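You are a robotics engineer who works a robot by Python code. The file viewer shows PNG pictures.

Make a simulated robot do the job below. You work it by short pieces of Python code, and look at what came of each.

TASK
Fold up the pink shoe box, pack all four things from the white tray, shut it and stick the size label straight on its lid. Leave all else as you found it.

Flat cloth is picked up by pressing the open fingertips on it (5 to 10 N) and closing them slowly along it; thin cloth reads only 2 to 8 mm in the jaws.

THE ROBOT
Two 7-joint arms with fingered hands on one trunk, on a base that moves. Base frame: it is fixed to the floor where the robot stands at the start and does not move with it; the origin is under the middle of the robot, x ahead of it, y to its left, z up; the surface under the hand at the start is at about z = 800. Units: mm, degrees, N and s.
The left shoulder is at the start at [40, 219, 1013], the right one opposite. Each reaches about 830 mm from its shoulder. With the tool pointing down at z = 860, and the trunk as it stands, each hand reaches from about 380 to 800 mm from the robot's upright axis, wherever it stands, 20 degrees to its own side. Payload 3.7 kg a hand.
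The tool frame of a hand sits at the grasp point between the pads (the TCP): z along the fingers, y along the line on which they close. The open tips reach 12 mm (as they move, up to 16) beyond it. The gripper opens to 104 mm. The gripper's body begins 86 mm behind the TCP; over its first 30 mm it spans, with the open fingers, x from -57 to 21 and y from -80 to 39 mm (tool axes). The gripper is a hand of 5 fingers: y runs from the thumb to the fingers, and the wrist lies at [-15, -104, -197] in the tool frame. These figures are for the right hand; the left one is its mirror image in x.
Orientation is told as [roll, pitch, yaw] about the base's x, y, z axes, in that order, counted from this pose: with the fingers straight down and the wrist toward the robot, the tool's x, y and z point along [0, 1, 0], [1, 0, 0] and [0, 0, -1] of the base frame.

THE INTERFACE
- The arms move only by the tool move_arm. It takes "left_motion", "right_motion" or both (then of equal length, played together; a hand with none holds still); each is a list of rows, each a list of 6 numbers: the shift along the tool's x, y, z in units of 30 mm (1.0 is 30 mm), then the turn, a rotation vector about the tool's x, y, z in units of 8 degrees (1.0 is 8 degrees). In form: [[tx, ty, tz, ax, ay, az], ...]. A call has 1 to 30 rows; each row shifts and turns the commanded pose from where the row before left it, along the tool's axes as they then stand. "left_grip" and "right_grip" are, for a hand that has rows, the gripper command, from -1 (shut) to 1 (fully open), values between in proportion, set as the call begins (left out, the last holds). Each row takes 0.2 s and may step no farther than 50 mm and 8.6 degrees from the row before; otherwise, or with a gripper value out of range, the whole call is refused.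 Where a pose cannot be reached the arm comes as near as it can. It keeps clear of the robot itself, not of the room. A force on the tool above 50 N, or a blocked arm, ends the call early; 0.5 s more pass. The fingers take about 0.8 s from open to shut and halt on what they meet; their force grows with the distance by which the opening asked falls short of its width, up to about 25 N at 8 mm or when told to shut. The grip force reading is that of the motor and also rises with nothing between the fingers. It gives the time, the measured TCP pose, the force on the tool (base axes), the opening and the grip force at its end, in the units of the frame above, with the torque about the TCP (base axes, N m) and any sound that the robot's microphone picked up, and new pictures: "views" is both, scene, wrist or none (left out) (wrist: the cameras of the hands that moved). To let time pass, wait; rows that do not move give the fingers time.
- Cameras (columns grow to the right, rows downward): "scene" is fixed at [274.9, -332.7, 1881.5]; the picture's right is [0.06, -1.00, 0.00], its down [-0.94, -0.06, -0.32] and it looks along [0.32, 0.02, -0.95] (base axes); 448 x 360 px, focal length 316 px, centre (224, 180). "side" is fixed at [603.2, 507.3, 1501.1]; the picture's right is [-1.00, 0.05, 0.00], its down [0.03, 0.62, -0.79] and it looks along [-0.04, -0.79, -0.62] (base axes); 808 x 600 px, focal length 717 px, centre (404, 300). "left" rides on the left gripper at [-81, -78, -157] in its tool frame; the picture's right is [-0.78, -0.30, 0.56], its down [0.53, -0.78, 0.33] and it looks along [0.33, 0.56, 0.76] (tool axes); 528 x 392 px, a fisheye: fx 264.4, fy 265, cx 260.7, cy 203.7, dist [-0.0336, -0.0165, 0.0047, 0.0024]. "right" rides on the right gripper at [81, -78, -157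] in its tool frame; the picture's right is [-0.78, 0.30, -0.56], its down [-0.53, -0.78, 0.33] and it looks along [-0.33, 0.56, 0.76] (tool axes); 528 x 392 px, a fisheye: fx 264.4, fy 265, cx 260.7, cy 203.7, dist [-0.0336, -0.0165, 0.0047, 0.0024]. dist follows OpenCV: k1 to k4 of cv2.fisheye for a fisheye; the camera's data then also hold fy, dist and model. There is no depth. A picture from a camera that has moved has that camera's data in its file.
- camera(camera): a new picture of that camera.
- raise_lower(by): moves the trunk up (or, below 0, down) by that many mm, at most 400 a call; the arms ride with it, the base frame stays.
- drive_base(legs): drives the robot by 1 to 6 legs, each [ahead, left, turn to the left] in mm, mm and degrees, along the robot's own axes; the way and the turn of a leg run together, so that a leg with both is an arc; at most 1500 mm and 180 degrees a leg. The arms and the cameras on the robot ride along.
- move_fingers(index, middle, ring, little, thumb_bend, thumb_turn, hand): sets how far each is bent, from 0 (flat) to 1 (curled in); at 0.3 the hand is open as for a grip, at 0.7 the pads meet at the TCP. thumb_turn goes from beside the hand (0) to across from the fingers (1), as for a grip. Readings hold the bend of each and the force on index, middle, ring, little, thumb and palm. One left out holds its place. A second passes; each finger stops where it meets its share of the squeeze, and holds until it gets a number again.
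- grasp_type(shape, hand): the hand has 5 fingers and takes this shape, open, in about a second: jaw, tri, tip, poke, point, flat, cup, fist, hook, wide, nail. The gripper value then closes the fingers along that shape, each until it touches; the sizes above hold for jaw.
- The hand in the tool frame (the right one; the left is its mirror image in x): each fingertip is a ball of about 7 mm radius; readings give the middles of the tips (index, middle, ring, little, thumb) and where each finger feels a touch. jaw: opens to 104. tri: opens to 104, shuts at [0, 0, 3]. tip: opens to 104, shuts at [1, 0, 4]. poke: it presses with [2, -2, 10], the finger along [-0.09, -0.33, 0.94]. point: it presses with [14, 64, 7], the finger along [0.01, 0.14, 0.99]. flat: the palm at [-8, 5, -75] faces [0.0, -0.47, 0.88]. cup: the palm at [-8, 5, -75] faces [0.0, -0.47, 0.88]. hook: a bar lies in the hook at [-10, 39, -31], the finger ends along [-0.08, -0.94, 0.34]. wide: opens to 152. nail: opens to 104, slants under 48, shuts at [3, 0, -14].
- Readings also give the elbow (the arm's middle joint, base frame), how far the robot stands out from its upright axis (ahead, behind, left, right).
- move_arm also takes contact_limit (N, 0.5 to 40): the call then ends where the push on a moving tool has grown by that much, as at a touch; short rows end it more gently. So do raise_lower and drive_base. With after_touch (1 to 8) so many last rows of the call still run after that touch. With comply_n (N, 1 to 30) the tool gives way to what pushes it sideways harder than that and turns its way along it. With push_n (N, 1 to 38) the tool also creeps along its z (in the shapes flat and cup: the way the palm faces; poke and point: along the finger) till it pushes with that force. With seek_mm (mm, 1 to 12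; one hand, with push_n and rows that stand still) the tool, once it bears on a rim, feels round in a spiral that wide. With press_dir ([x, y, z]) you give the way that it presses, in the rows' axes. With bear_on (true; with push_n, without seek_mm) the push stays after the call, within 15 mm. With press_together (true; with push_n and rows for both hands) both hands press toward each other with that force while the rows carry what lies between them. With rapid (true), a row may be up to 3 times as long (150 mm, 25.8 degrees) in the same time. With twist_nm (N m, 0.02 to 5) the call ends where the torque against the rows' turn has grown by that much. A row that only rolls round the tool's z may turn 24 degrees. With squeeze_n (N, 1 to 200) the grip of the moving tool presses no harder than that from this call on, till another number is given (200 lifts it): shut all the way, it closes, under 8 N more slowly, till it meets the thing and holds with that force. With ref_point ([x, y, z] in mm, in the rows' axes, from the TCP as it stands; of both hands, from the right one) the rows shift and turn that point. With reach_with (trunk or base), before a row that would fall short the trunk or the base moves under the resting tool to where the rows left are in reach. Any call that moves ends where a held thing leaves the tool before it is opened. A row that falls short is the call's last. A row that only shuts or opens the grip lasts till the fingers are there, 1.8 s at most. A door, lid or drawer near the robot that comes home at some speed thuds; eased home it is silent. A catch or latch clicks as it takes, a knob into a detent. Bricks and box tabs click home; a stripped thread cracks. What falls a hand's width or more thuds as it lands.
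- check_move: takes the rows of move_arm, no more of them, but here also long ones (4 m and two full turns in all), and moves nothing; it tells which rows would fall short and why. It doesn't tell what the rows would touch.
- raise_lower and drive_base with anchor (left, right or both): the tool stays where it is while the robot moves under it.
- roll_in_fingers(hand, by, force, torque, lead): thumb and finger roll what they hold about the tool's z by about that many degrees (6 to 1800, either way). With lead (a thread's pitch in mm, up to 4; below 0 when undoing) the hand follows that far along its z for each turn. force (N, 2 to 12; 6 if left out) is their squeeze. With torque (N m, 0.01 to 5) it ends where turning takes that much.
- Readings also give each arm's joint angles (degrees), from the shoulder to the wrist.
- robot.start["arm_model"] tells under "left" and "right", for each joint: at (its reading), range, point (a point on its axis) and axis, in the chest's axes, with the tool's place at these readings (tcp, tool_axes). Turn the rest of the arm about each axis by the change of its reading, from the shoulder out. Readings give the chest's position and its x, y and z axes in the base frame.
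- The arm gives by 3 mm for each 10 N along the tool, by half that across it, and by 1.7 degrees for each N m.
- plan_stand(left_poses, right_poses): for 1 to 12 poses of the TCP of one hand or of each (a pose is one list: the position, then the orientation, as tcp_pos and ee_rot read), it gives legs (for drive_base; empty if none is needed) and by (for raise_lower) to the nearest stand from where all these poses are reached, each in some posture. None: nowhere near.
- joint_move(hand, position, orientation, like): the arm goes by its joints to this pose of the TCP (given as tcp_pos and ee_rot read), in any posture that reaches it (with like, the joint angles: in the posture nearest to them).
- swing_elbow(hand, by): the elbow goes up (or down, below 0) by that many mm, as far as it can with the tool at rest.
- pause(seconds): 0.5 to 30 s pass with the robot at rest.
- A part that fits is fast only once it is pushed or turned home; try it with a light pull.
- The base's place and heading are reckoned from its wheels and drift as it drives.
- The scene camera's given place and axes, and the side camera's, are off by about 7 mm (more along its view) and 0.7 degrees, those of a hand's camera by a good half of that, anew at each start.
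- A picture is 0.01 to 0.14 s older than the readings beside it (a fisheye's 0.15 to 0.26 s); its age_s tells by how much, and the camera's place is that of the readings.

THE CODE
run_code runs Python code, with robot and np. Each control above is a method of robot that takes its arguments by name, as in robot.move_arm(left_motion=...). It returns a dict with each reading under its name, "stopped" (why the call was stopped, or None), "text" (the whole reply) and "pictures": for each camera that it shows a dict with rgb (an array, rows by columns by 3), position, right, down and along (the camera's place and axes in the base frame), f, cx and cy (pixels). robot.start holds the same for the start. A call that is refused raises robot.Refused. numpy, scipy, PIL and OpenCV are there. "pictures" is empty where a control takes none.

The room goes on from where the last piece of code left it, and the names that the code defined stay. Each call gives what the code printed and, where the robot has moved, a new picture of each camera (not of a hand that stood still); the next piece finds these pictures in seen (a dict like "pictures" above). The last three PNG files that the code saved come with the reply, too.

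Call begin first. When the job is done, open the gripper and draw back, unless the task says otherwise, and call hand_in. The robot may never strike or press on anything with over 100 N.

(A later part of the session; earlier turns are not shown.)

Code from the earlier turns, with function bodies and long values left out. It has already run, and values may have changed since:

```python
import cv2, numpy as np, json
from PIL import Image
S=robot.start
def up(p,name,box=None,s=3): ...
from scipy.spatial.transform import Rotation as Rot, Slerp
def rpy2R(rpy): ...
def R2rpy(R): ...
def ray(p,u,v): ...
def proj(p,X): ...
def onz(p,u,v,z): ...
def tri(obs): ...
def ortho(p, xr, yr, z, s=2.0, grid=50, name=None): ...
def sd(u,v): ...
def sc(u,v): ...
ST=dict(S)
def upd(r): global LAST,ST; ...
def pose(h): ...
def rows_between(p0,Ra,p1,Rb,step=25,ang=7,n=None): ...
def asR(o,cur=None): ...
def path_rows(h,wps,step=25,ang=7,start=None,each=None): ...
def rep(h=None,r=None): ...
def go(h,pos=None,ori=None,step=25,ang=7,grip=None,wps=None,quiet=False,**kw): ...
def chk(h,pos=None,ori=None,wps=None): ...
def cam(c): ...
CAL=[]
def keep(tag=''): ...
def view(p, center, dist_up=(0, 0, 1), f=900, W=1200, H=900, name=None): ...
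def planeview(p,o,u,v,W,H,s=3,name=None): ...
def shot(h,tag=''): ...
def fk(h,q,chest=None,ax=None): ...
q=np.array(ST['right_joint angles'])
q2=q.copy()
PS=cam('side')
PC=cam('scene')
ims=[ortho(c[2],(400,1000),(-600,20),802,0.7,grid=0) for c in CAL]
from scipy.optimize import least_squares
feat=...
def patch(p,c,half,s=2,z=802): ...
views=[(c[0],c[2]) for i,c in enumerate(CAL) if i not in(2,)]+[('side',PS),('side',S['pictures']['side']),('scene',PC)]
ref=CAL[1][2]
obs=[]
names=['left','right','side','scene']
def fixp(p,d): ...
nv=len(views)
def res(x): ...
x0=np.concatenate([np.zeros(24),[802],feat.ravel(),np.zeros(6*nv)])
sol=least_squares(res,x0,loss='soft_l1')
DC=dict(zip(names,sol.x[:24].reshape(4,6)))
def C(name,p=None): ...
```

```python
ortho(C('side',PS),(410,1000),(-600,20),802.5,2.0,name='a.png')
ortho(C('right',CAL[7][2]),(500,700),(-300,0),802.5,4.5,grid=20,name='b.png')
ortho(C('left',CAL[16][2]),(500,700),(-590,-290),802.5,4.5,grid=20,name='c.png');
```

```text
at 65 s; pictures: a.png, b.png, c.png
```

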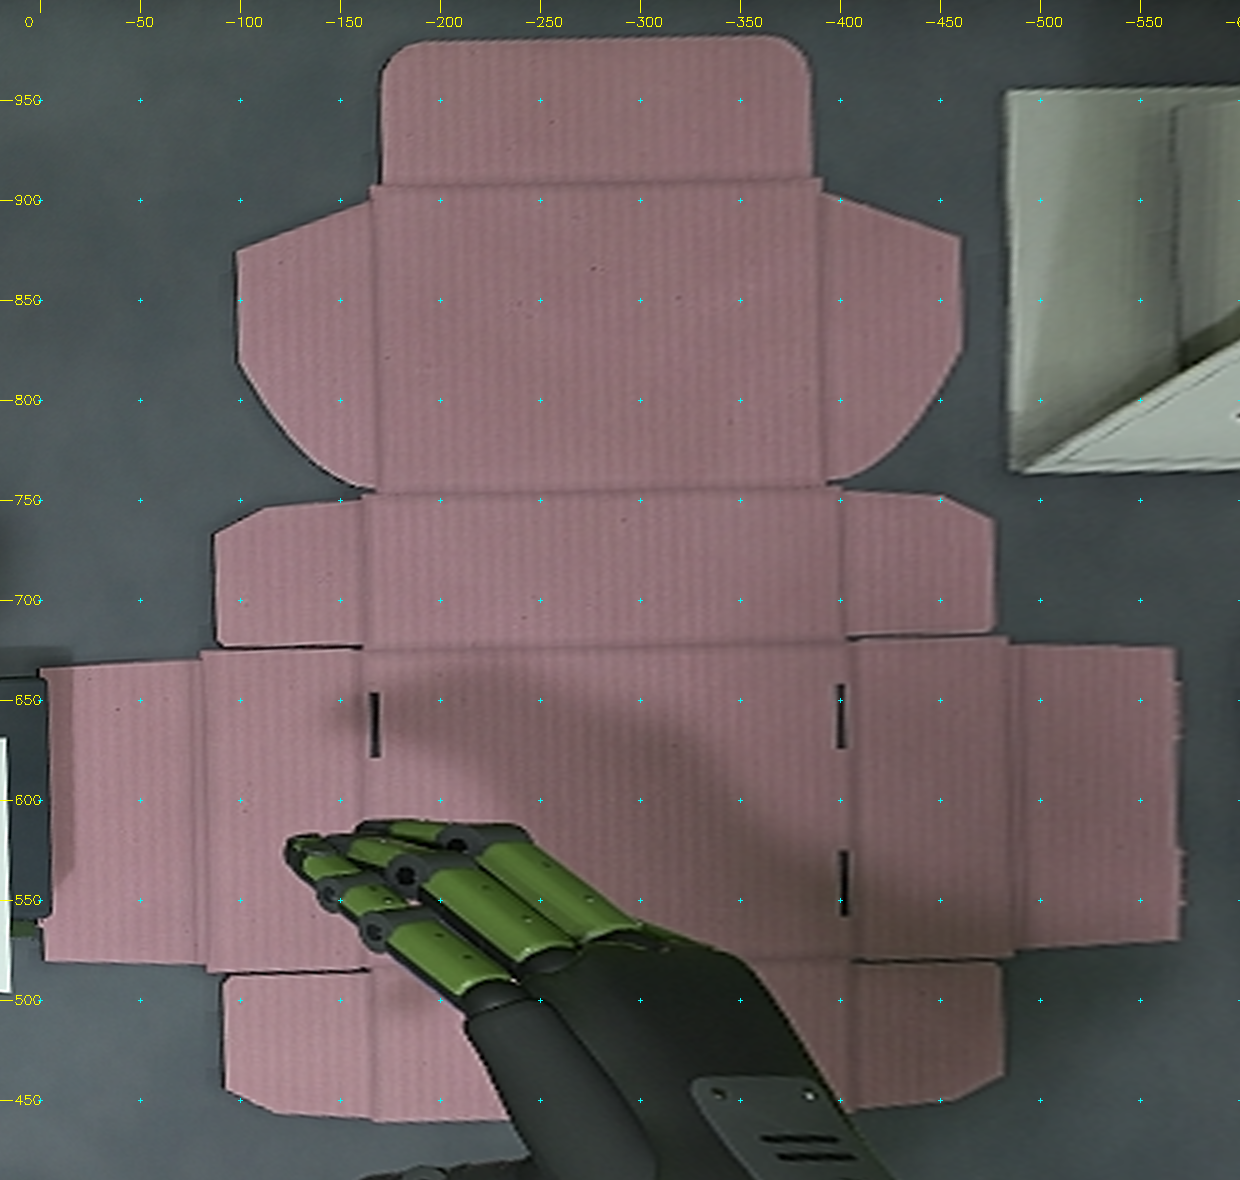

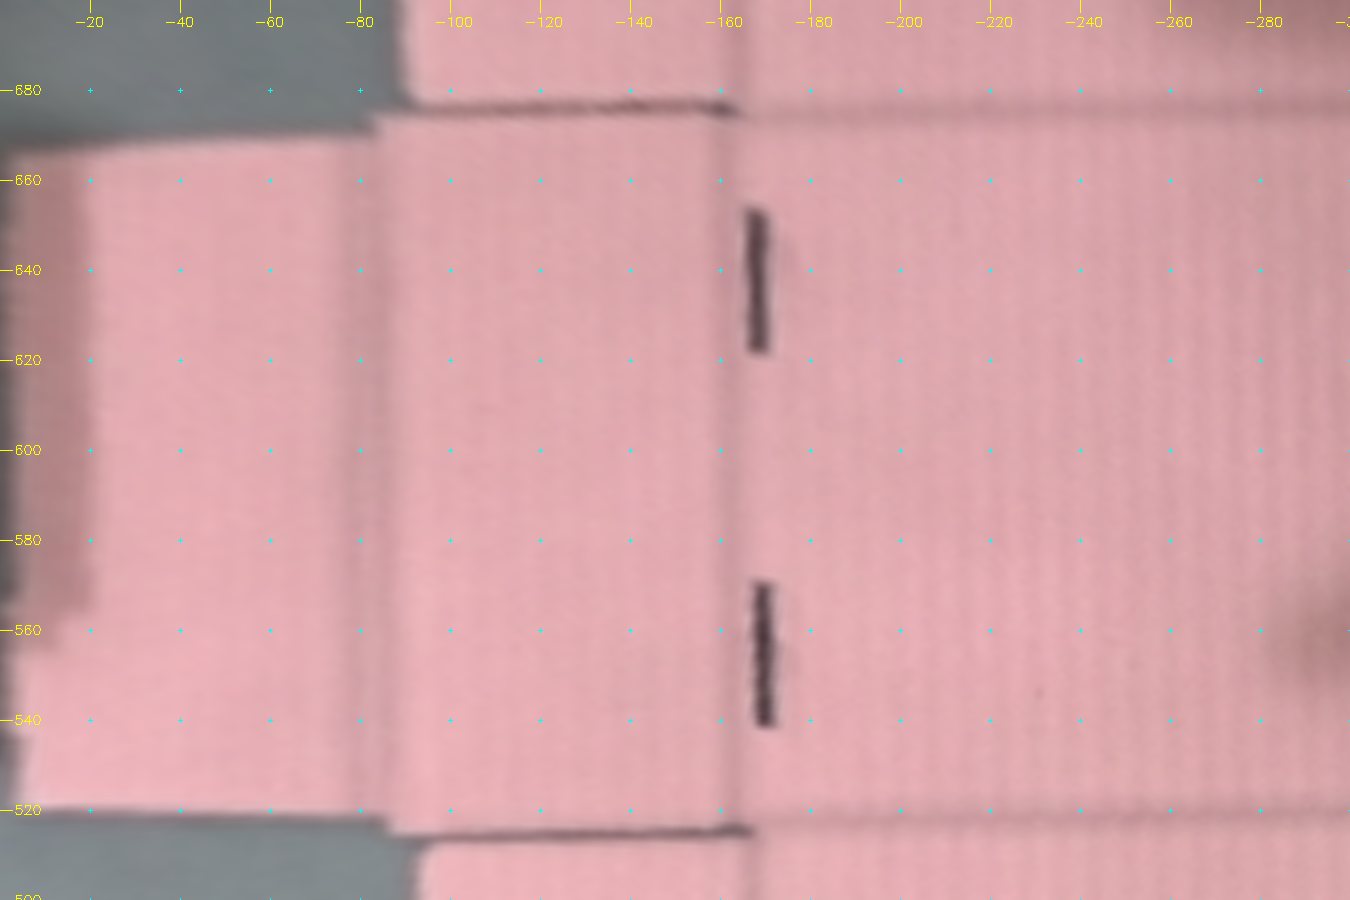

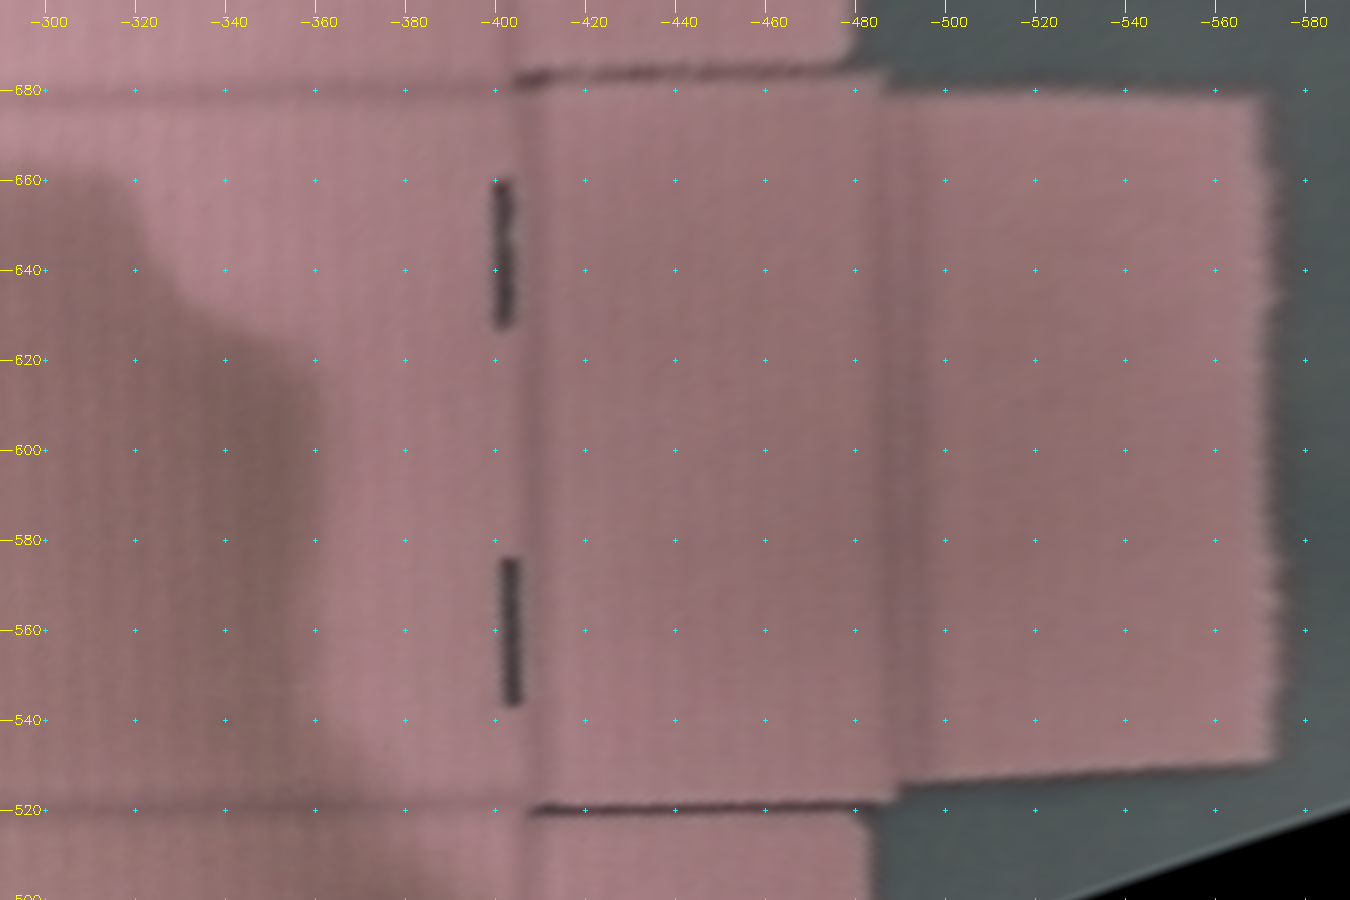

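```python
go('right',[560,-330,930],[0,0,0])
ims=[]
def snap(c,center,f=2500,W=440,H=440,up_=(0,0,1)):
    return view(C(c),center,up_,f,W,H)['rgb']
def tips(h):
    p,R=pose(h); return p+np.array(ST[h+'_fingertips'])@R.T
for sh,g in [('nail',1),('nail',-0.1),('nail',-0.6),('nail',-1),('point',None),('poke',None),('tip',-1),('hook',None)]:
    if ST['right_shape']!=sh: upd(robot.grasp_type(shape=sh,hand='right'))
    if g is not None: upd(robot.move_arm(right_motion=[[0]*6]*3,right_grip=g))
    print(sh,g,ST['right_opening'],ST['right_bend'],ST['right_fingertips'])
    ims.append(snap('side',pose('right')[0]+[-10,0,50],f=2000))
Image.fromarray(np.vstack([np.hstack(ims[:4]),np.hstack(ims[4:])])).resize((1540,770)).save('a.png')
upd(robot.grasp_type(shape='nail',hand='right'));upd(robot.move_arm(right_motion=[[0]*6]*3,right_grip=-0.3))
view(C('right'),pose('right')[0],(1,0,0),1800,900,700,'b.png');
```

```text
right p [558.4, -330.0, 929.3] r [-0.1, 0.1, 0.0] F [-0.6, -0.5, -0.3] op 103.8 ff [0.1, 0.0, 0.1, 0.1, 0.0, 0.0] | t 68.5   {"right joints allow a turn about the tool's z of": [110.0, -130.0]}
nail 1 104.1 [0.3, 0.93, 0.95, 0.96, 0.3, 0.97] [[0.7, 57.8, 1.7], [-8.9, -4.7, -47.2], [-25.5, -7.8, -55.3], [-36.3, -8.9, -60.7], [0.8, -60.1, 2.3]]
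nail -0.1 45.7 [0.61, 0.93, 0.95, 0.96, 0.39, 1.0] [[1.1, 29.5, -14.2], [-8.9, -4.7, -47.2], [-25.5, -7.8, -55.3], [-37.0, -8.2, -61.0], [0.7, -31.0, -15.4]]
nail -0.6 20.7 [0.72, 0.93, 0.95, 0.96, 0.5, 1.0] [[1.9, 16.7, -13.7], [-8.9, -4.7, -47.2], [-24.8, -5.9, -56.3], [-36.4, -8.1, -61.0], [1.8, -17.8, -15.6]]
nail -1 0.0 [0.77, 0.96, 0.98, 0.99, 0.51, 1.0] [[3.9, 2.9, -13.6], [-8.5, -3.2, -51.0], [-25.5, -6.7, -58.3], [-35.8, -8.3, -65.0], [1.8, -5.7, -15.7]]
point None 0.0 [0.27, 0.99, 0.96, 0.96, 1.0, 0.56] [[14.0, 64.8, -0.8], [-10.3, -7.4, -54.9], [-25.1, -11.9, -56.8], [-38.0, -11.4, -62.1], [19.9, 33.0, -26.2]]
poke None 0.0 [0.66, 0.92, 0.93, 0.92, 1.0, 0.94] [[2.0, 5.7, 4.7], [-9.4, -3.2, -45.0], [-24.5, -6.4, -51.7], [-38.1, -9.4, -56.2], [10.7, -0.7, -39.6]]
tip -1 0.0 [0.69, 0.93, 0.95, 0.96, 0.7, 1.0] [[1.4, 2.7, 4.3], [-9.3, -3.2, -46.6], [-25.2, -7.1, -55.1], [-36.1, -8.3, -62.4], [0.2, -8.7, 3.6]]
hook None 40.0 [0.56, 0.51, 0.52, 0.6, 0.76, 0.13] [[8.6, 36.5, -15.7], [-10.2, 38.7, -9.8], [-28.8, 36.1, -13.1], [-48.3, 27.3, -26.8], [47.5, 48.5, -41.5]]
at 90 s; pictures: scene, right, side, a.png, b.png
```

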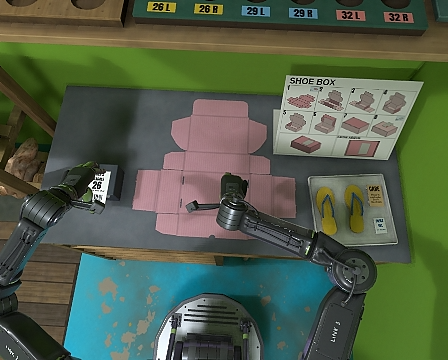

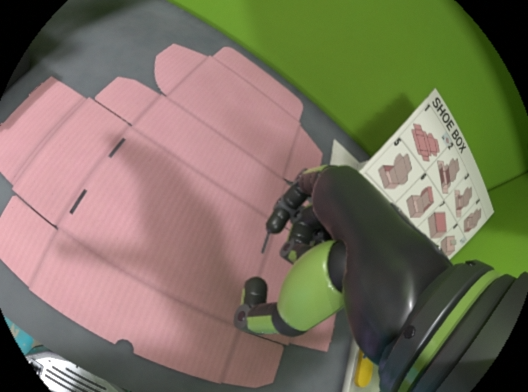

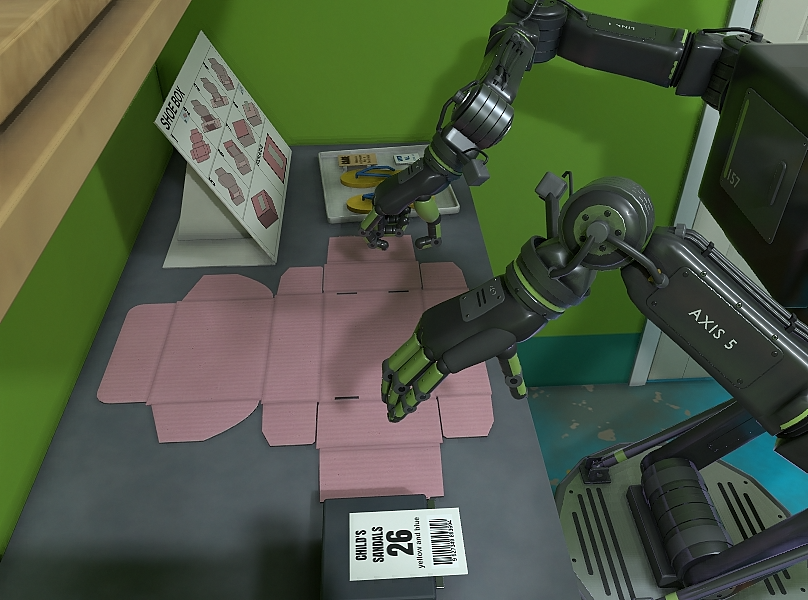

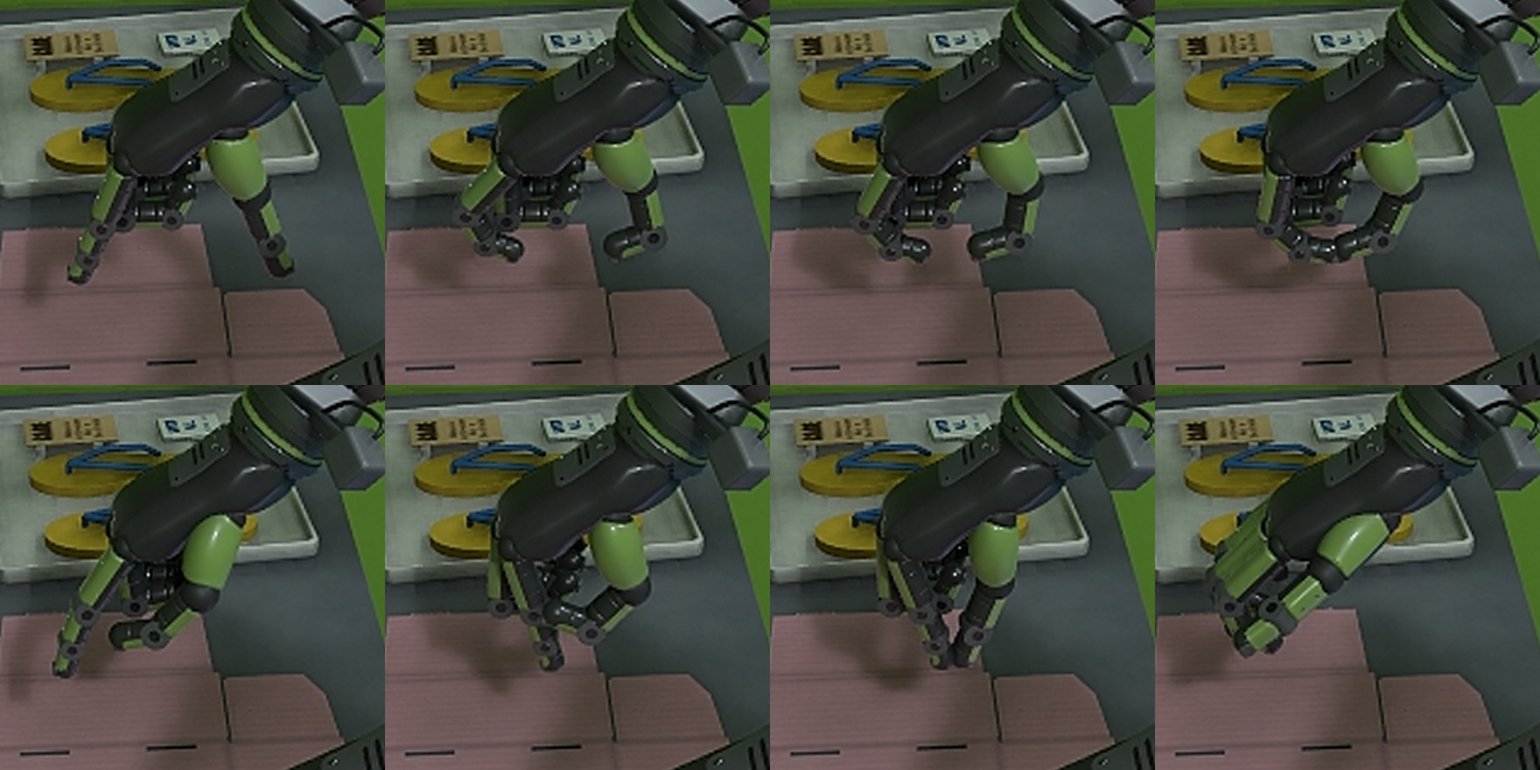

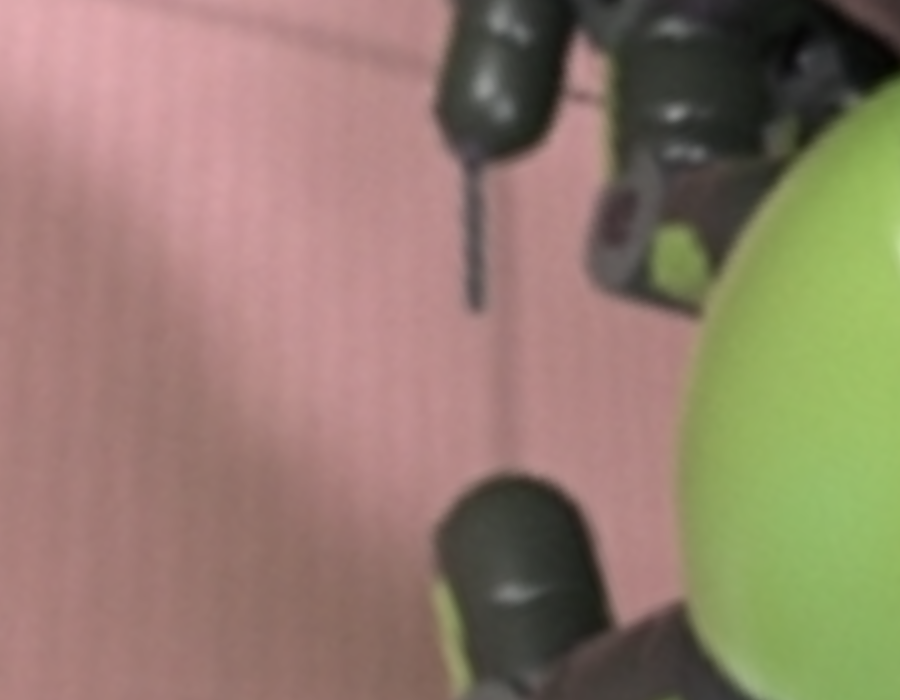

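```python
BX=dict(c=np.array([598.9,-285.8]),yaw=1.2)
def Rz(a): return Rot.from_euler('z',a,degrees=True).as_matrix()
def bw(u,v,z): return np.array([*BX['c'],0])+Rz(BX['yaw'])@np.array([u,v,z],float)
def wb(X): return (np.array(X,float)-np.array([*BX['c'],0]))@Rz(BX['yaw'])
def bR(r,p,y): return Rz(BX['yaw'])@rpy2R([r,p,y])
def tipgo(h,k,X,R):
    # TCP position that puts fingertip k (or tool point k) at X
    t=np.array(ST[h+'_fingertips'][k]) if isinstance(k,int) else np.array(k,float)
    return np.array(X)-R@t
def still(h,n=3,**kw):
    r=upd(robot.move_arm(**{h+'_motion':[[0]*6]*n},**kw)); return r
def grip(h,g,n=3,**kw): return still(h,n,**{h+'_grip':g},**kw)
def extra(r=None):
    r=r or LAST
    return {k:v for k,v in r.items() if ('touch' in k or 'sound' in k or 'mean' in k or 'heard' in k)}
grip('right',-0.15)
R=bR(0,-8,0)
go('right',tipgo('right',4,bw(-175,-55,840),R),R)
grip('left',-0.1)
RL=bR(0,0,-65)
go('left',wps=[(bw(35,75,950),RL),(bw(35,75,830),RL)])
r=go('left',bw(35,75,808),RL,step=3,contact_limit=3)
print(r['text']); print(wb(tips('left')))
```

```text
right p [455.3, -345.7, 826.5] r [-0.2, -7.8, 1.0] F [-0.2, -0.9, 0.3] op 44.1 ff [0.0, 0.0, 0.0, 0.0, 0.0, 0.1] | t 92.2   {"right joints allow a turn about the tool's z of": [90.0, -70.0]}
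left p [633.4, -209.0, 829.0] r [-0.1, -0.1, -63.6] F [-0.1, -0.6, 0.9] op 46.3 ff [0.0, 0.1, 0.1, 0.0, 0.1, 0.0] | t 99.1   {"left joints allow a turn about the tool's z of": [20.0, -140.0]}
left p [633.0, -211.1, 815.1] r [-0.1, 0.0, -63.6] F [0.9, -0.1, 1.2] op 47.1 ff [0.0, 0.1, 0.0, 0.0, 0.7, 0.1] | t 101.3 STOP stopped in row 8 (left hand): the force on the tool changed by as much as was asked; the commanded pose now lies on the row's line, as far along as the tool got {"left joints allow a turn about the tool's z of": [20.0, -140.0], 'stopped in row 8 (left hand)': "the force on the tool changed by as much as was asked; the commanded pose now lies on the row's line, as far along as the tool got"}
clock: 101.3
left_tcp_pos: [633.0, -211.1, 815.1]
left_ee_rot: [-0.1, 0.0, -63.6]
left_force: [0.9, -0.1, 1.2]
left_torque: [0.04, 0.06, -0.02]
left_opening: 47.1
left_gripper_force: 0.1
left_shape: jaw
left_bend: [0.52, 0.52, 0.52, 0.52, 0.52, 1.0]
left_finger forces: [0.0, 0.1, 0.0, 0.0, 0.7, 0.1]
left_fingertips: [[-5.8, 29.9, 4.2], [11.7, 31.4, 3.8], [26.7, 31.7, -0.9], [41.9, 33.0, -11.6], [0.3, -32.2, 3.3]]
left_touch: [-, -, -, -, [-4.1, -36.0, 11.9]]
left_joint angles: [67.5, 16.2, -57.3, 50.2, 80.9, -65.7, -42.1]
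left_elbow: [327.6, 4.0, 1001.6]
right_tcp_pos: [454.7, -345.8, 828.3]
right_ee_rot: [-0.2, -7.8, 1.0]
right_force: [-0.4, -0.2, -0.1]
right_torque: [-0.01, 0.03, 0.0]
right_opening: 44.1
right_gripper_force: 0.2
right_shape: nail
right_bend: [0.62, 0.93, 0.95, 0.96, 0.4, 1.0]
right_finger forces: [0.0, 0.0, 0.0, 0.0, 0.0, 0.0]
right_fingertips: [[2.0, 29.4, -14.6], [-9.2, -3.6, -47.2], [-25.1, -6.8, -54.7], [-36.6, -8.4, -62.1], [0.8, -30.1, -14.9]]
right_joint angles: [88.2, 29.0, -109.0, 121.7, 32.4, -81.6, 104.0]
right_elbow: [327.4, -645.8, 1094.4]
left joints allow a turn about the tool's z of: [20.0, -140.0]
trunk travel left (down, up): [-348.0, 123.0]
robot x, y, heading: [3.0, -288.3, 0.5]
stands out: [703.0, 374.0, 370.0, 425.0]
chest position: [1.3, -291.1, 1110.8]
chest axes: [[1.0, 0.0067, -0.0027], [-0.0067, 1.0, 0.0], [0.0027, 0.0, 1.0]]
stopped in row 8 (left hand): the force on the tool changed by as much as was asked; the commanded pose now lies on the row's line, as far along as the tool got
[[ 43.1  44.4 810.9]
 [ 59.6  50.5 811.3]
 [ 73.3  56.7 816. ]
 [ 87.6  62.  826.6]
 [ 22.2 103.2 811.8]]
at 101 s; pictures: scene, right, left, side
```

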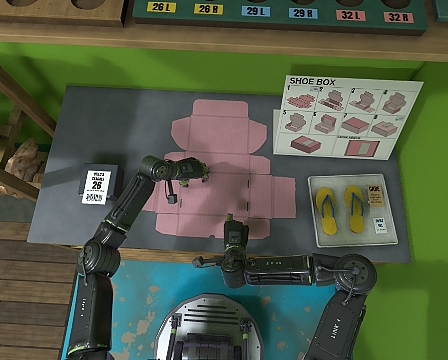

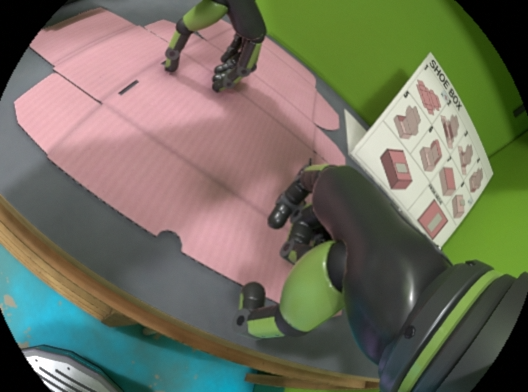

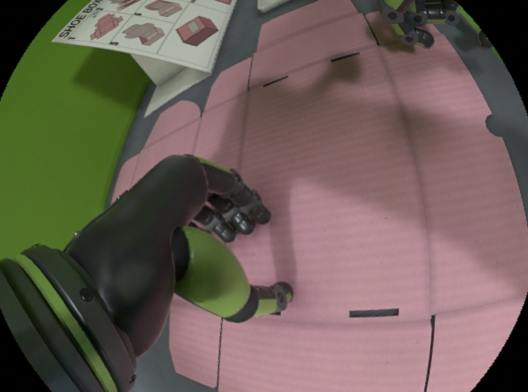

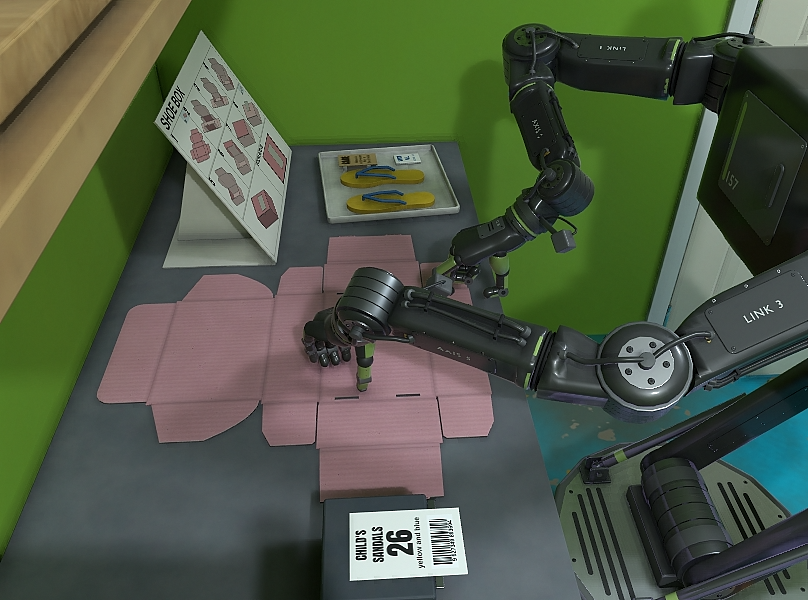

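```python
def rep(h=None,r=None):
    r=r or LAST
    for x in ([h] if h else ['left','right']):
        print(x[0].upper(),'p',ST[x+'_tcp_pos'],'r',ST[x+'_ee_rot'],'F',ST[x+'_force'],'op',ST[x+'_opening'],'ff',ST[x+'_finger forces'],r.get(x+'_touch',''),end=' | ')
    ex={k:v for k,v in r.items() if not(k.startswith('left_') or k.startswith('right_') or 'joints allow' in k or k.startswith('stopped') or k in('pictures','text','clock','trunk travel left (down, up)','robot x, y, heading','stands out','chest position','chest axes'))}
    print('t',ST['clock'],('STOP '+r['stopped'][:90]) if r.get('stopped') else '',ex or '')
still('left',5,push_n=8,bear_on=True); rep('left')
R=bR(0,-8,0)
r=go('right',tipgo('right',4,bw(-175,-55,804),R),R,step=3,contact_limit=2.5)
print(wb(tips('right')))
still('right',4); rep()
```

```text
L p [633.1, -210.8, 814.9] r [-0.1, 0.0, -63.6] F [-0.4, -0.8, 8.7] op 47.0 ff [0.8, 1.4, 0.0, 0.0, 6.9, 0.1] [[-9.4, 32.0, 12.6], [8.5, 28.4, 11.9], None, None, [-4.1, -35.0, 11.5]] | t 102.4  
R p [457.0, -345.4, 797.6] r [0.0, -7.8, 1.2] F [0.0, -1.1, 0.6] op 44.1 ff [0.0, 0.0, 0.1, 0.0, 0.3, 0.0] [None, None, None, None, [-3.2, -32.9, -6.9]] | t 105.5 STOP stopped in row 12 (right hand): the force on the tool changed by as much as was asked; the 
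[[-116.   -54.6  816.1]
 [-153.1  -65.8  843.9]
 [-157.3  -81.7  850.9]
 [-159.9  -93.2  858. ]
 [-175.   -55.8  808.3]]
L p [631.5, -211.1, 816.2] r [-0.1, -0.3, -63.7] F [0.8, -0.7, 7.7] op 45.6 ff [3.7, 2.3, 0.0, 0.0, 1.6, 0.0] [[-10.3, 32.0, 12.2], [7.8, 28.5, 12.2], None, None, [-4.1, -35.9, 11.7]] | R p [458.6, -345.5, 797.3] r [0.0, -7.9, 1.1] F [0.4, -0.2, 1.3] op 44.1 ff [0.1, 0.1, 0.0, 0.0, 1.7, 0.0] [None, None, None, None, [-2.7, -32.3, -7.2]] | t 107.6
at 108 s; pictures: scene, right, side
```

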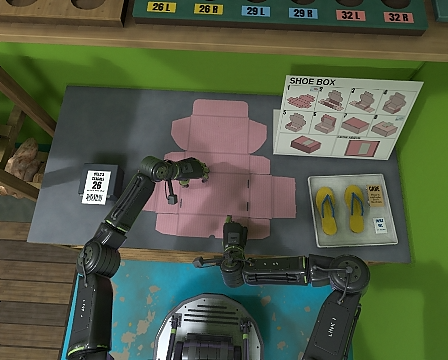

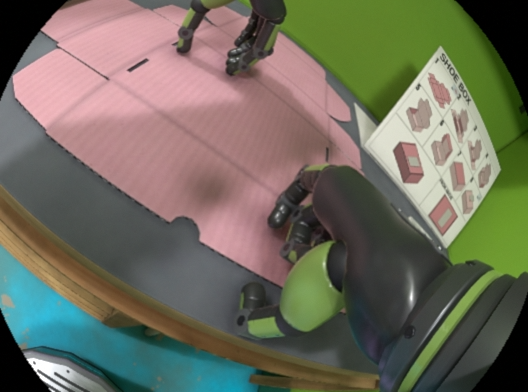

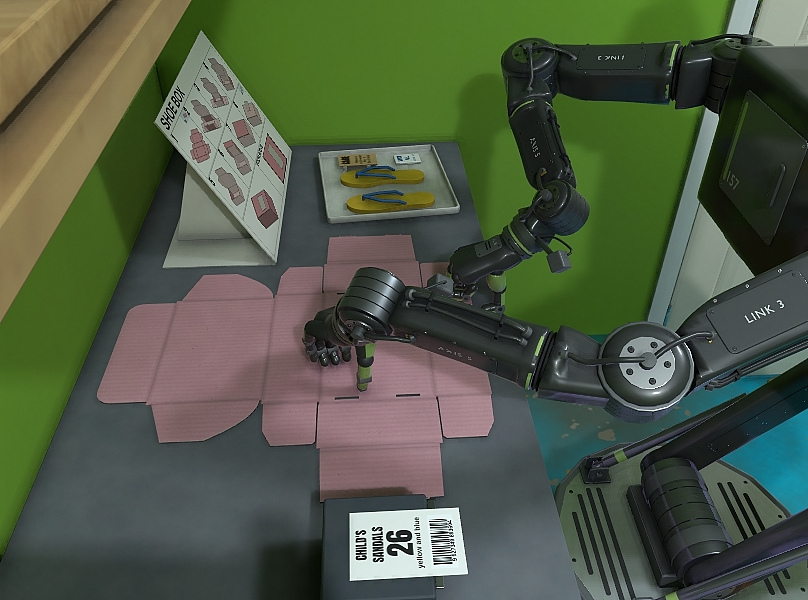

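```python
upd(robot.move_fingers(index=0.1,hand='right')); rep('right'); print(ST['right_fingertips'],ST['right_bend'])
def shift(h,d,n=None,step=3,**kw):
    p,R=pose(h); d=np.array(d,float)
    if n is None: n=max(1,int(np.ceil(np.linalg.norm(d)/step)))
    t=R.T@d/n/30
    r=upd(robot.move_arm(**{h+'_motion':[[*map(float,t),0,0,0]]*n},**kw)); return r
def bd(u,v,z): return Rz(BX['yaw'])@np.array([u,v,z],float)
ims=[]
for i in range(4):
    shift('right',bd(5,0,0),n=3); rep('right'); print(wb(tips('right')[4]))
    p,R=pose('right'); ims.append(view(C('right'),tips('right')[4]+bd(10,10,-5),(0,0,1),1200,600,450)['rgb'])
    if ST['right_finger forces'][4]>7: break
while len(ims)<4: ims.append(ims[0]*0)
Image.fromarray(np.vstack([np.hstack(ims[:2]),np.hstack(ims[2:])])).save('a.png')
```

```text
R p [458.4, -345.4, 797.2] r [-0.1, -7.8, 1.2] F [-0.4, -0.6, 2.4] op 67.8 ff [0.0, 0.0, 0.1, 0.0, 2.2, 0.0] [None, None, None, None, [-3.1, -33.0, -6.2]] | t 108.9  
[[8.9, 52.0, -8.2], [-9.2, -3.6, -47.2], [-25.1, -6.8, -54.7], [-36.6, -8.4, -62.1], [0.8, -30.1, -14.9]] [0.39, 0.93, 0.95, 0.96, 0.41, 1.0]
R p [463.7, -345.6, 797.6] r [-0.1, -7.8, 1.2] F [-0.1, -0.1, 1.6] op 79.1 ff [0.0, 0.1, 0.0, 0.1, 2.2, 0.0] [None, None, None, None, [-3.5, -33.2, -7.0]] | t 110.0  
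[-168.3  -56.1  808.3]
R p [468.5, -342.7, 797.0] r [0.0, -8.3, 1.2] F [-0.5, 0.6, 2.5] op 90.7 ff [0.1, 0.0, 0.0, 0.1, 2.7, 0.0] [None, None, None, None, [-3.7, -32.4, -7.3]] | t 111.1  
[-163.5  -53.4  807.4]
R p [472.7, -345.3, 798.0] r [0.0, -8.2, 1.2] F [-3.5, -1.3, 1.5] op 99.2 ff [0.0, 0.1, 0.0, 0.1, 4.1, 0.0] [None, None, None, None, [-2.0, -27.0, -6.1]] | t 112.2  
[-160.3  -55.5  808.7]
R p [477.2, -343.8, 797.6] r [0.0, -8.1, 1.3] F [-5.2, -2.5, 2.9] op 100.0 ff [0.1, 0.0, 0.0, 0.0, 6.7, 0.0] [None, None, None, None, [-3.2, -28.8, -7.3]] | t 113.3  
[-155.7  -54.2  808.4]
at 113 s; pictures: scene, right, side, a.png
```

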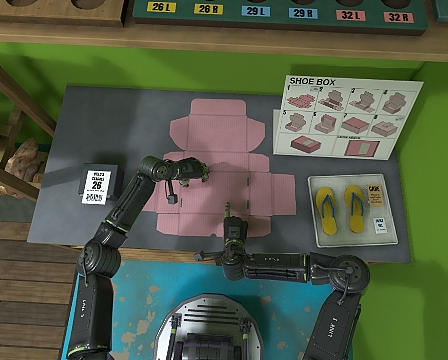

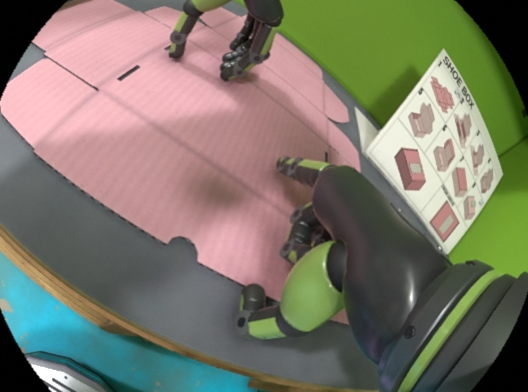

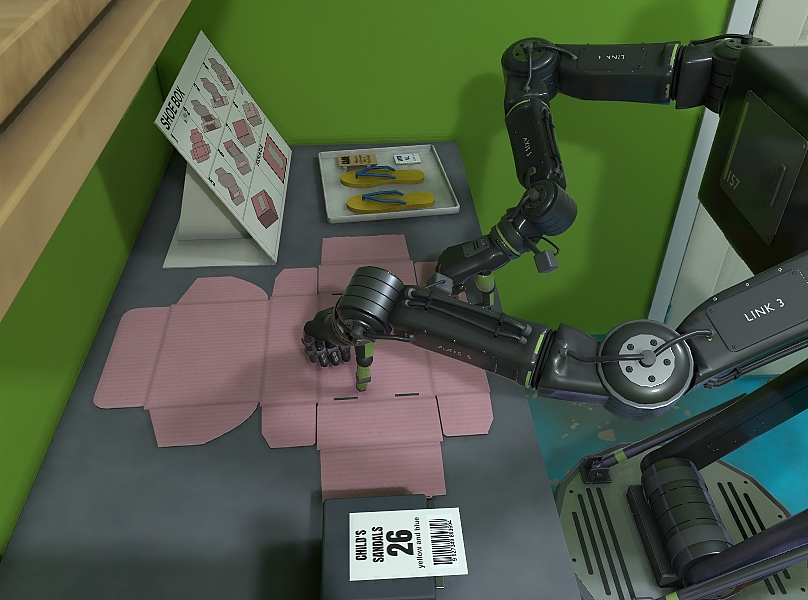

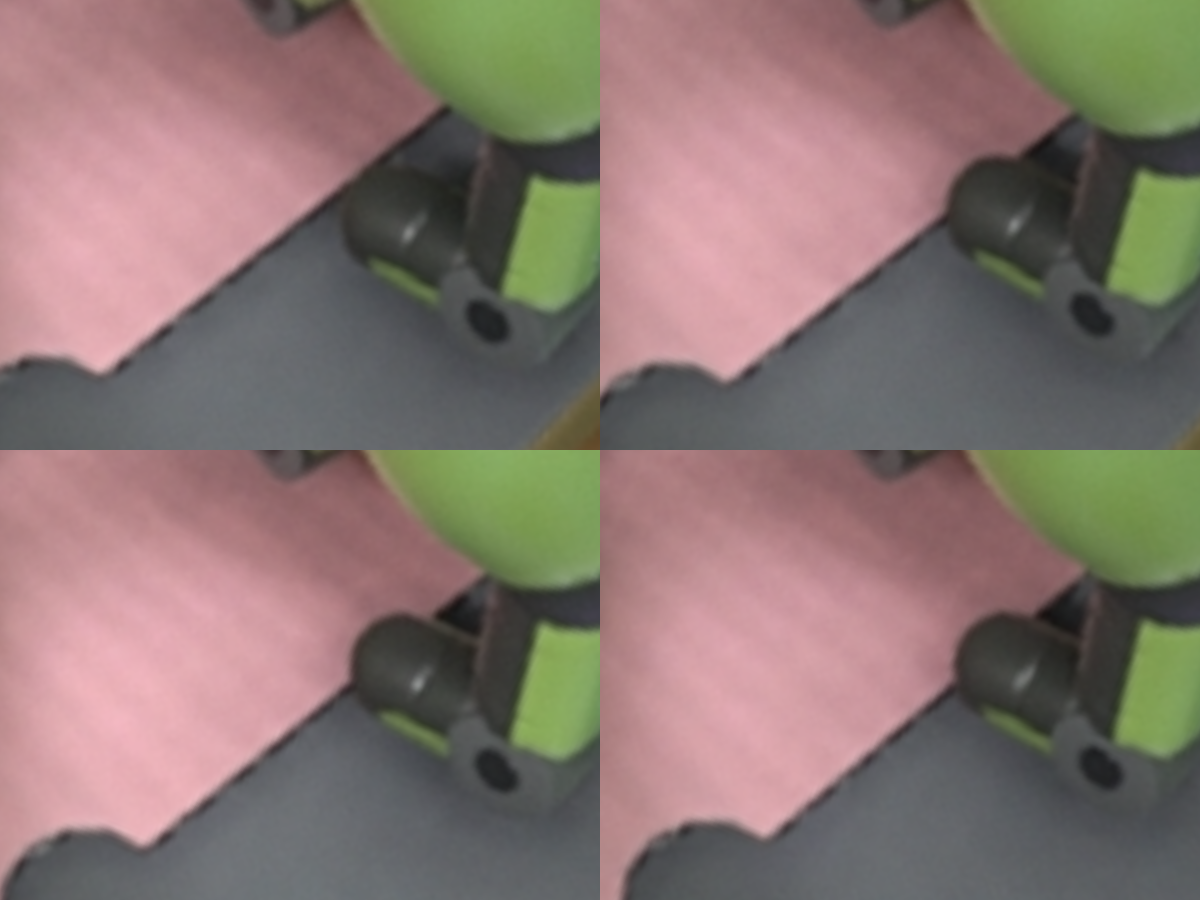

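```python
ims=[]
for i in range(4):
    shift('right',bd(0.7,0,3),n=2); rep('right'); print(wb(tips('right')[4]))
    p,R=pose('right'); ims.append(view(C('right'),tips('right')[4]+bd(10,10,-5),(0,0,1),1200,600,450)['rgb'])
def sheet(ims,name='a.png',cols=2):
    ims=list(ims)
    while len(ims)%cols: ims.append(ims[0]*0)
    Image.fromarray(np.vstack([np.hstack(ims[i:i+cols]) for i in range(0,len(ims),cols)])).save(name)
sheet(ims)
```

```text
R p [477.6, -345.2, 798.4] r [-0.1, -8.2, 1.3] F [-2.6, -0.4, -1.5] op 99.0 ff [0.0, 0.0, 0.0, 0.0, 3.5, 0.0] [None, None, None, None, [-1.6, -27.3, -6.0]] | t 114.2  
[-155.4  -55.6  809.1]
R p [477.8, -344.6, 802.5] r [-0.1, -8.2, 1.3] F [-3.9, -1.8, -0.9] op 102.0 ff [0.0, 0.0, 0.0, 0.1, 3.5, 0.0] [None, None, None, None, [-2.0, -25.8, -5.9]] | t 115.0  
[-154.9  -56.   811.6]
R p [479.1, -346.0, 804.3] r [-0.1, -8.1, 1.2] F [-2.3, -0.8, -0.8] op 102.1 ff [0.1, 0.1, 0.1, 0.0, 2.1, 0.0] [None, None, None, None, [-2.0, -26.4, -5.5]] | t 115.9  
[-153.7  -57.4  813.5]
R p [482.4, -345.3, 809.6] r [0.0, -8.3, 1.2] F [0.3, 0.3, 0.5] op 101.1 ff [0.1, 0.0, 0.0, 0.0, 0.0, 0.1]  | t 117.0  
[-150.6  -56.2  820.8]
at 117 s; pictures: scene, right, side, a.png
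```

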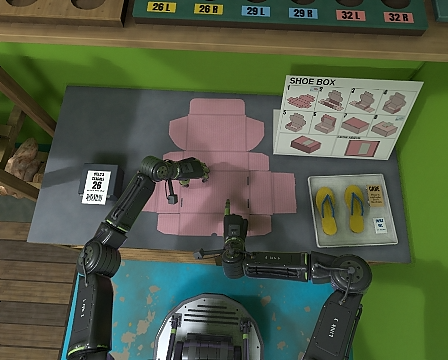

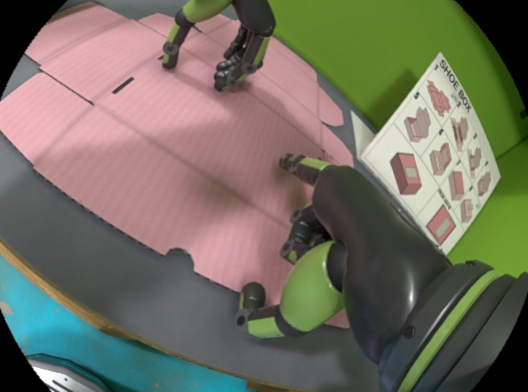

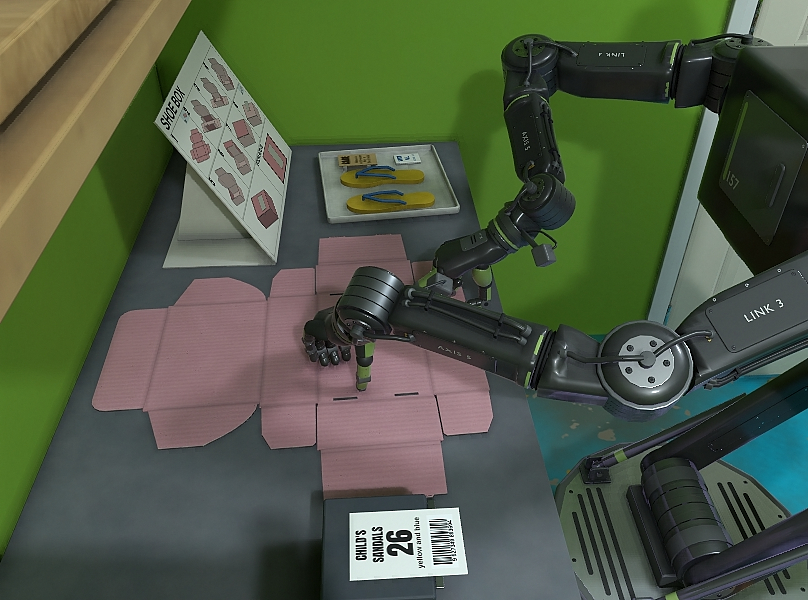

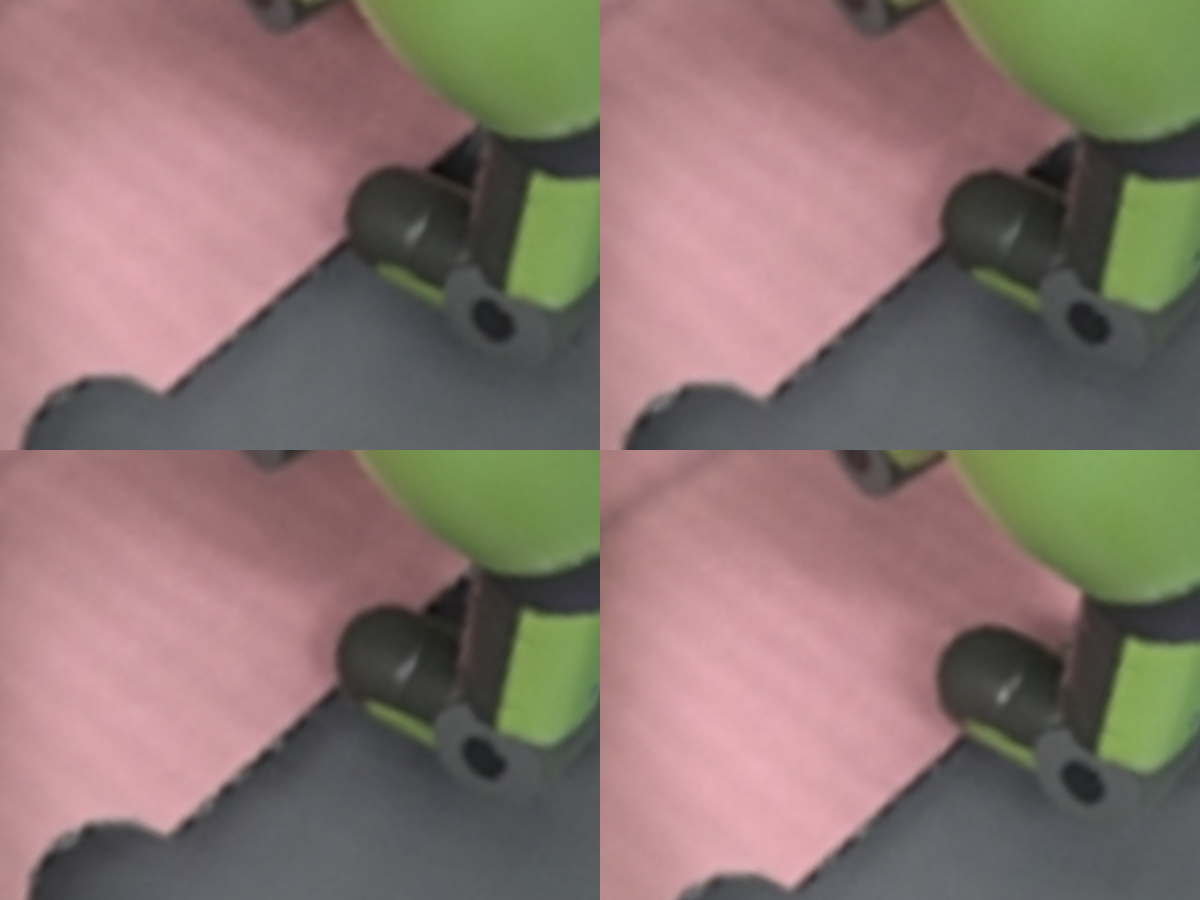

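```python
ZM=801.5
def rect(u0,u1,v0,v1): return [(u0,v0),(u1,v0),(u1,v1),(u0,v1)]
PAN={'base':(None,None,None,rect(-79,79,-123,123))}
PAN['F']=('base',(-79,0),(0,1),rect(-157,-79,-119.5,119.5))
PAN['B']=('base',(79,0),(0,-1),rect(79,156.5,-119.5,119.5))
PAN['lid']=('B',(156.5,0),(0,-1),rect(156.5,310,-111.5,111.5))
PAN['tuck']=('lid',(310,0),(0,-1),[(310,-107.5),(365,-107.5),(377,-102),(382,-88),(382,88),(377,102),(365,107.5),(310,107.5)])
for s,n in((1,'L'),(-1,'R')):
    PAN['Fe'+n]=('F',(0,s*119.5),(s,0),[(-82.5,s*119.5),(-82.5,s*192),(-85,s*194.5),(-139,s*194.5),(-151,s*170),(-155,s*119.5)])
    PAN['Be'+n]=('B',(0,s*119.5),(s,0),[(82.5,s*119.5),(82.5,s*192),(85,s*194.5),(139,s*194.5),(151,s*170),(155,s*119.5)])
    PAN['W'+n]=('lid',(0,s*111.5),(s,0),[(159,s*111.5),(160,s*121),(168,s*138),(190,s*160),(223,s*180.5),(279,s*180.5),(303,s*111.5)])
    PAN['O'+n]=('base',(0,s*123),(s,0),rect(-80,80,s*123,s*202))
    PAN['S'+n]=('O'+n,(0,s*202),(s,0),rect(-76,76,s*202,s*209))
    PAN['I'+n]=('S'+n,(0,s*209),(s,0),[(-76,s*209),(76,s*209),(73.5,s*284),(56,s*284),(56,s*287),(28,s*287),(28,s*284),(-28,s*284),(-28,s*287),(-56,s*287),(-56,s*284),(-73.5,s*284)])
ANG={k:0. for k in PAN}
def ptf(n,A=None):
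    A=A or ANG
    par,o,ax,_=PAN[n]
    if par is None: return Rz(BX['yaw']),np.array([*BX['c'],ZM])
    R,t=ptf(par,A);o=np.array([*o,0.]);Ri=Rot.from_rotvec(np.array([*ax,0.])*np.radians(A[n])).as_matrix()
    return R@Ri,t+R@(o-Ri@o)
def pp(n,u,v,w=0,A=None):
    R,t=ptf(n,A); return t+R@np.array([u,v,w],float)
SLOTS=[rect(a*42-16,a*42+16,b*116.9-2,b*116.9+2) for a in(1,-1) for b in(1,-1)]
def overlay(p,A=None,only=None,w=1.5):
    im=p['rgb'].copy()
    for n,poly in [(n,PAN[n][3]) for n in PAN]+[('base',s) for s in SLOTS]:
        if only and n not in only: continue
        R,t=ptf(n,A);X=np.array([t+R@np.array([u,v,w]) for u,v in poly])
        X=np.vstack([np.linspace(X[i],X[(i+1)%len(X)],8) for i in range(len(X))])
        if ((X-p['position'])@p['along']).min()<5: continue
        uv=proj(p,X)
        cv2.polylines(im,[np.round(uv*16).astype(np.int32)],True,(0,255,255),1,cv2.LINE_AA,4)
    return im
def scaled(p,s,box=None):
    q=dict(p);im=p['rgb'];x0=y0=0
    if box is not None: x0,y0=box[:2];im=im[box[1]:box[3],box[0]:box[2]]
    q['rgb']=cv2.resize(im,None,fx=s,fy=s,interpolation=cv2.INTER_CUBIC)
    q['f']=p['f']*s;q['cx']=(p['cx']-x0+.5)*s-.5;q['cy']=(p['cy']-y0+.5)*s-.5
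    if 'fy' in p:q['fy']=p['fy']*s
    return q
def save(im,name): Image.fromarray(im).save(name)
def loc_slots(ps,rng=14,verbose=True):
    # dark slots in the base, matched in box-aligned top views
    T=np.ones((88,32),np.float32);T[12:76,12:20]=0;T=cv2.GaussianBlur(T,(0,0),1.5)
    A=[];B=[]
    for p in ps:
        for a in(1,-1):
            for b in(1,-1):
                us=a*42+np.arange(22+rng-.25,-22-rng,-.5);vs=b*116.9+np.arange(8+rng-.25,-8-rng,-.5)
                V,U=np.meshgrid(vs,us);X=np.stack([U.ravel(),V.ravel(),0*U.ravel()],-1)@Rz(BX['yaw']).T+[*BX['c'],802.5]
                uv=proj(p,X).reshape(U.shape+(2,)).astype(np.float32)
                g=cv2.remap(p['rgb'],uv[...,0],uv[...,1],cv2.INTER_CUBIC)[...,0].astype(np.float32)
                m=cv2.matchTemplate(g,T,cv2.TM_CCOEFF_NORMED);_,mx,_,(j,i)=cv2.minMaxLoc(m)
                if mx>0.8:
                    A.append([a*42,b*116.9]);B.append(bw(a*42-(i/2-rng),b*116.9-(j/2-rng),0)[:2])
    return fit2d(A,B,verbose)
def fit2d(A,B,verbose=True):
    A=np.array(A,float);B=np.array(B,float)
    if len(set(map(tuple,A)))<2: print('too few',A); return False
    a=A-A.mean(0);b=B-B.mean(0);th=np.degrees(np.arctan2((a[:,0]*b[:,1]-a[:,1]*b[:,0]).sum(),(a*b).sum()))
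    R=Rz(th)[:2,:2];BX['yaw']=th;BX['c']=B.mean(0)-R@A.mean(0)
    if verbose: print('box',BX['c'],round(th,2),'n',len(A),'res',np.linalg.norm(A@R.T+BX['c']-B,axis=1))
    return True
ps=[C('side'),C('left'),C('right')]
loc_slots(ps)
save(overlay(scaled(ps[0],2.5,(70,210,540,520))),'a.png')
```

```text
box [ 605.4 -284.9] 3.44 n 5 res [0.5 0.  0.5 1.2 1. ]
at 117 s; pictures: a.png
```

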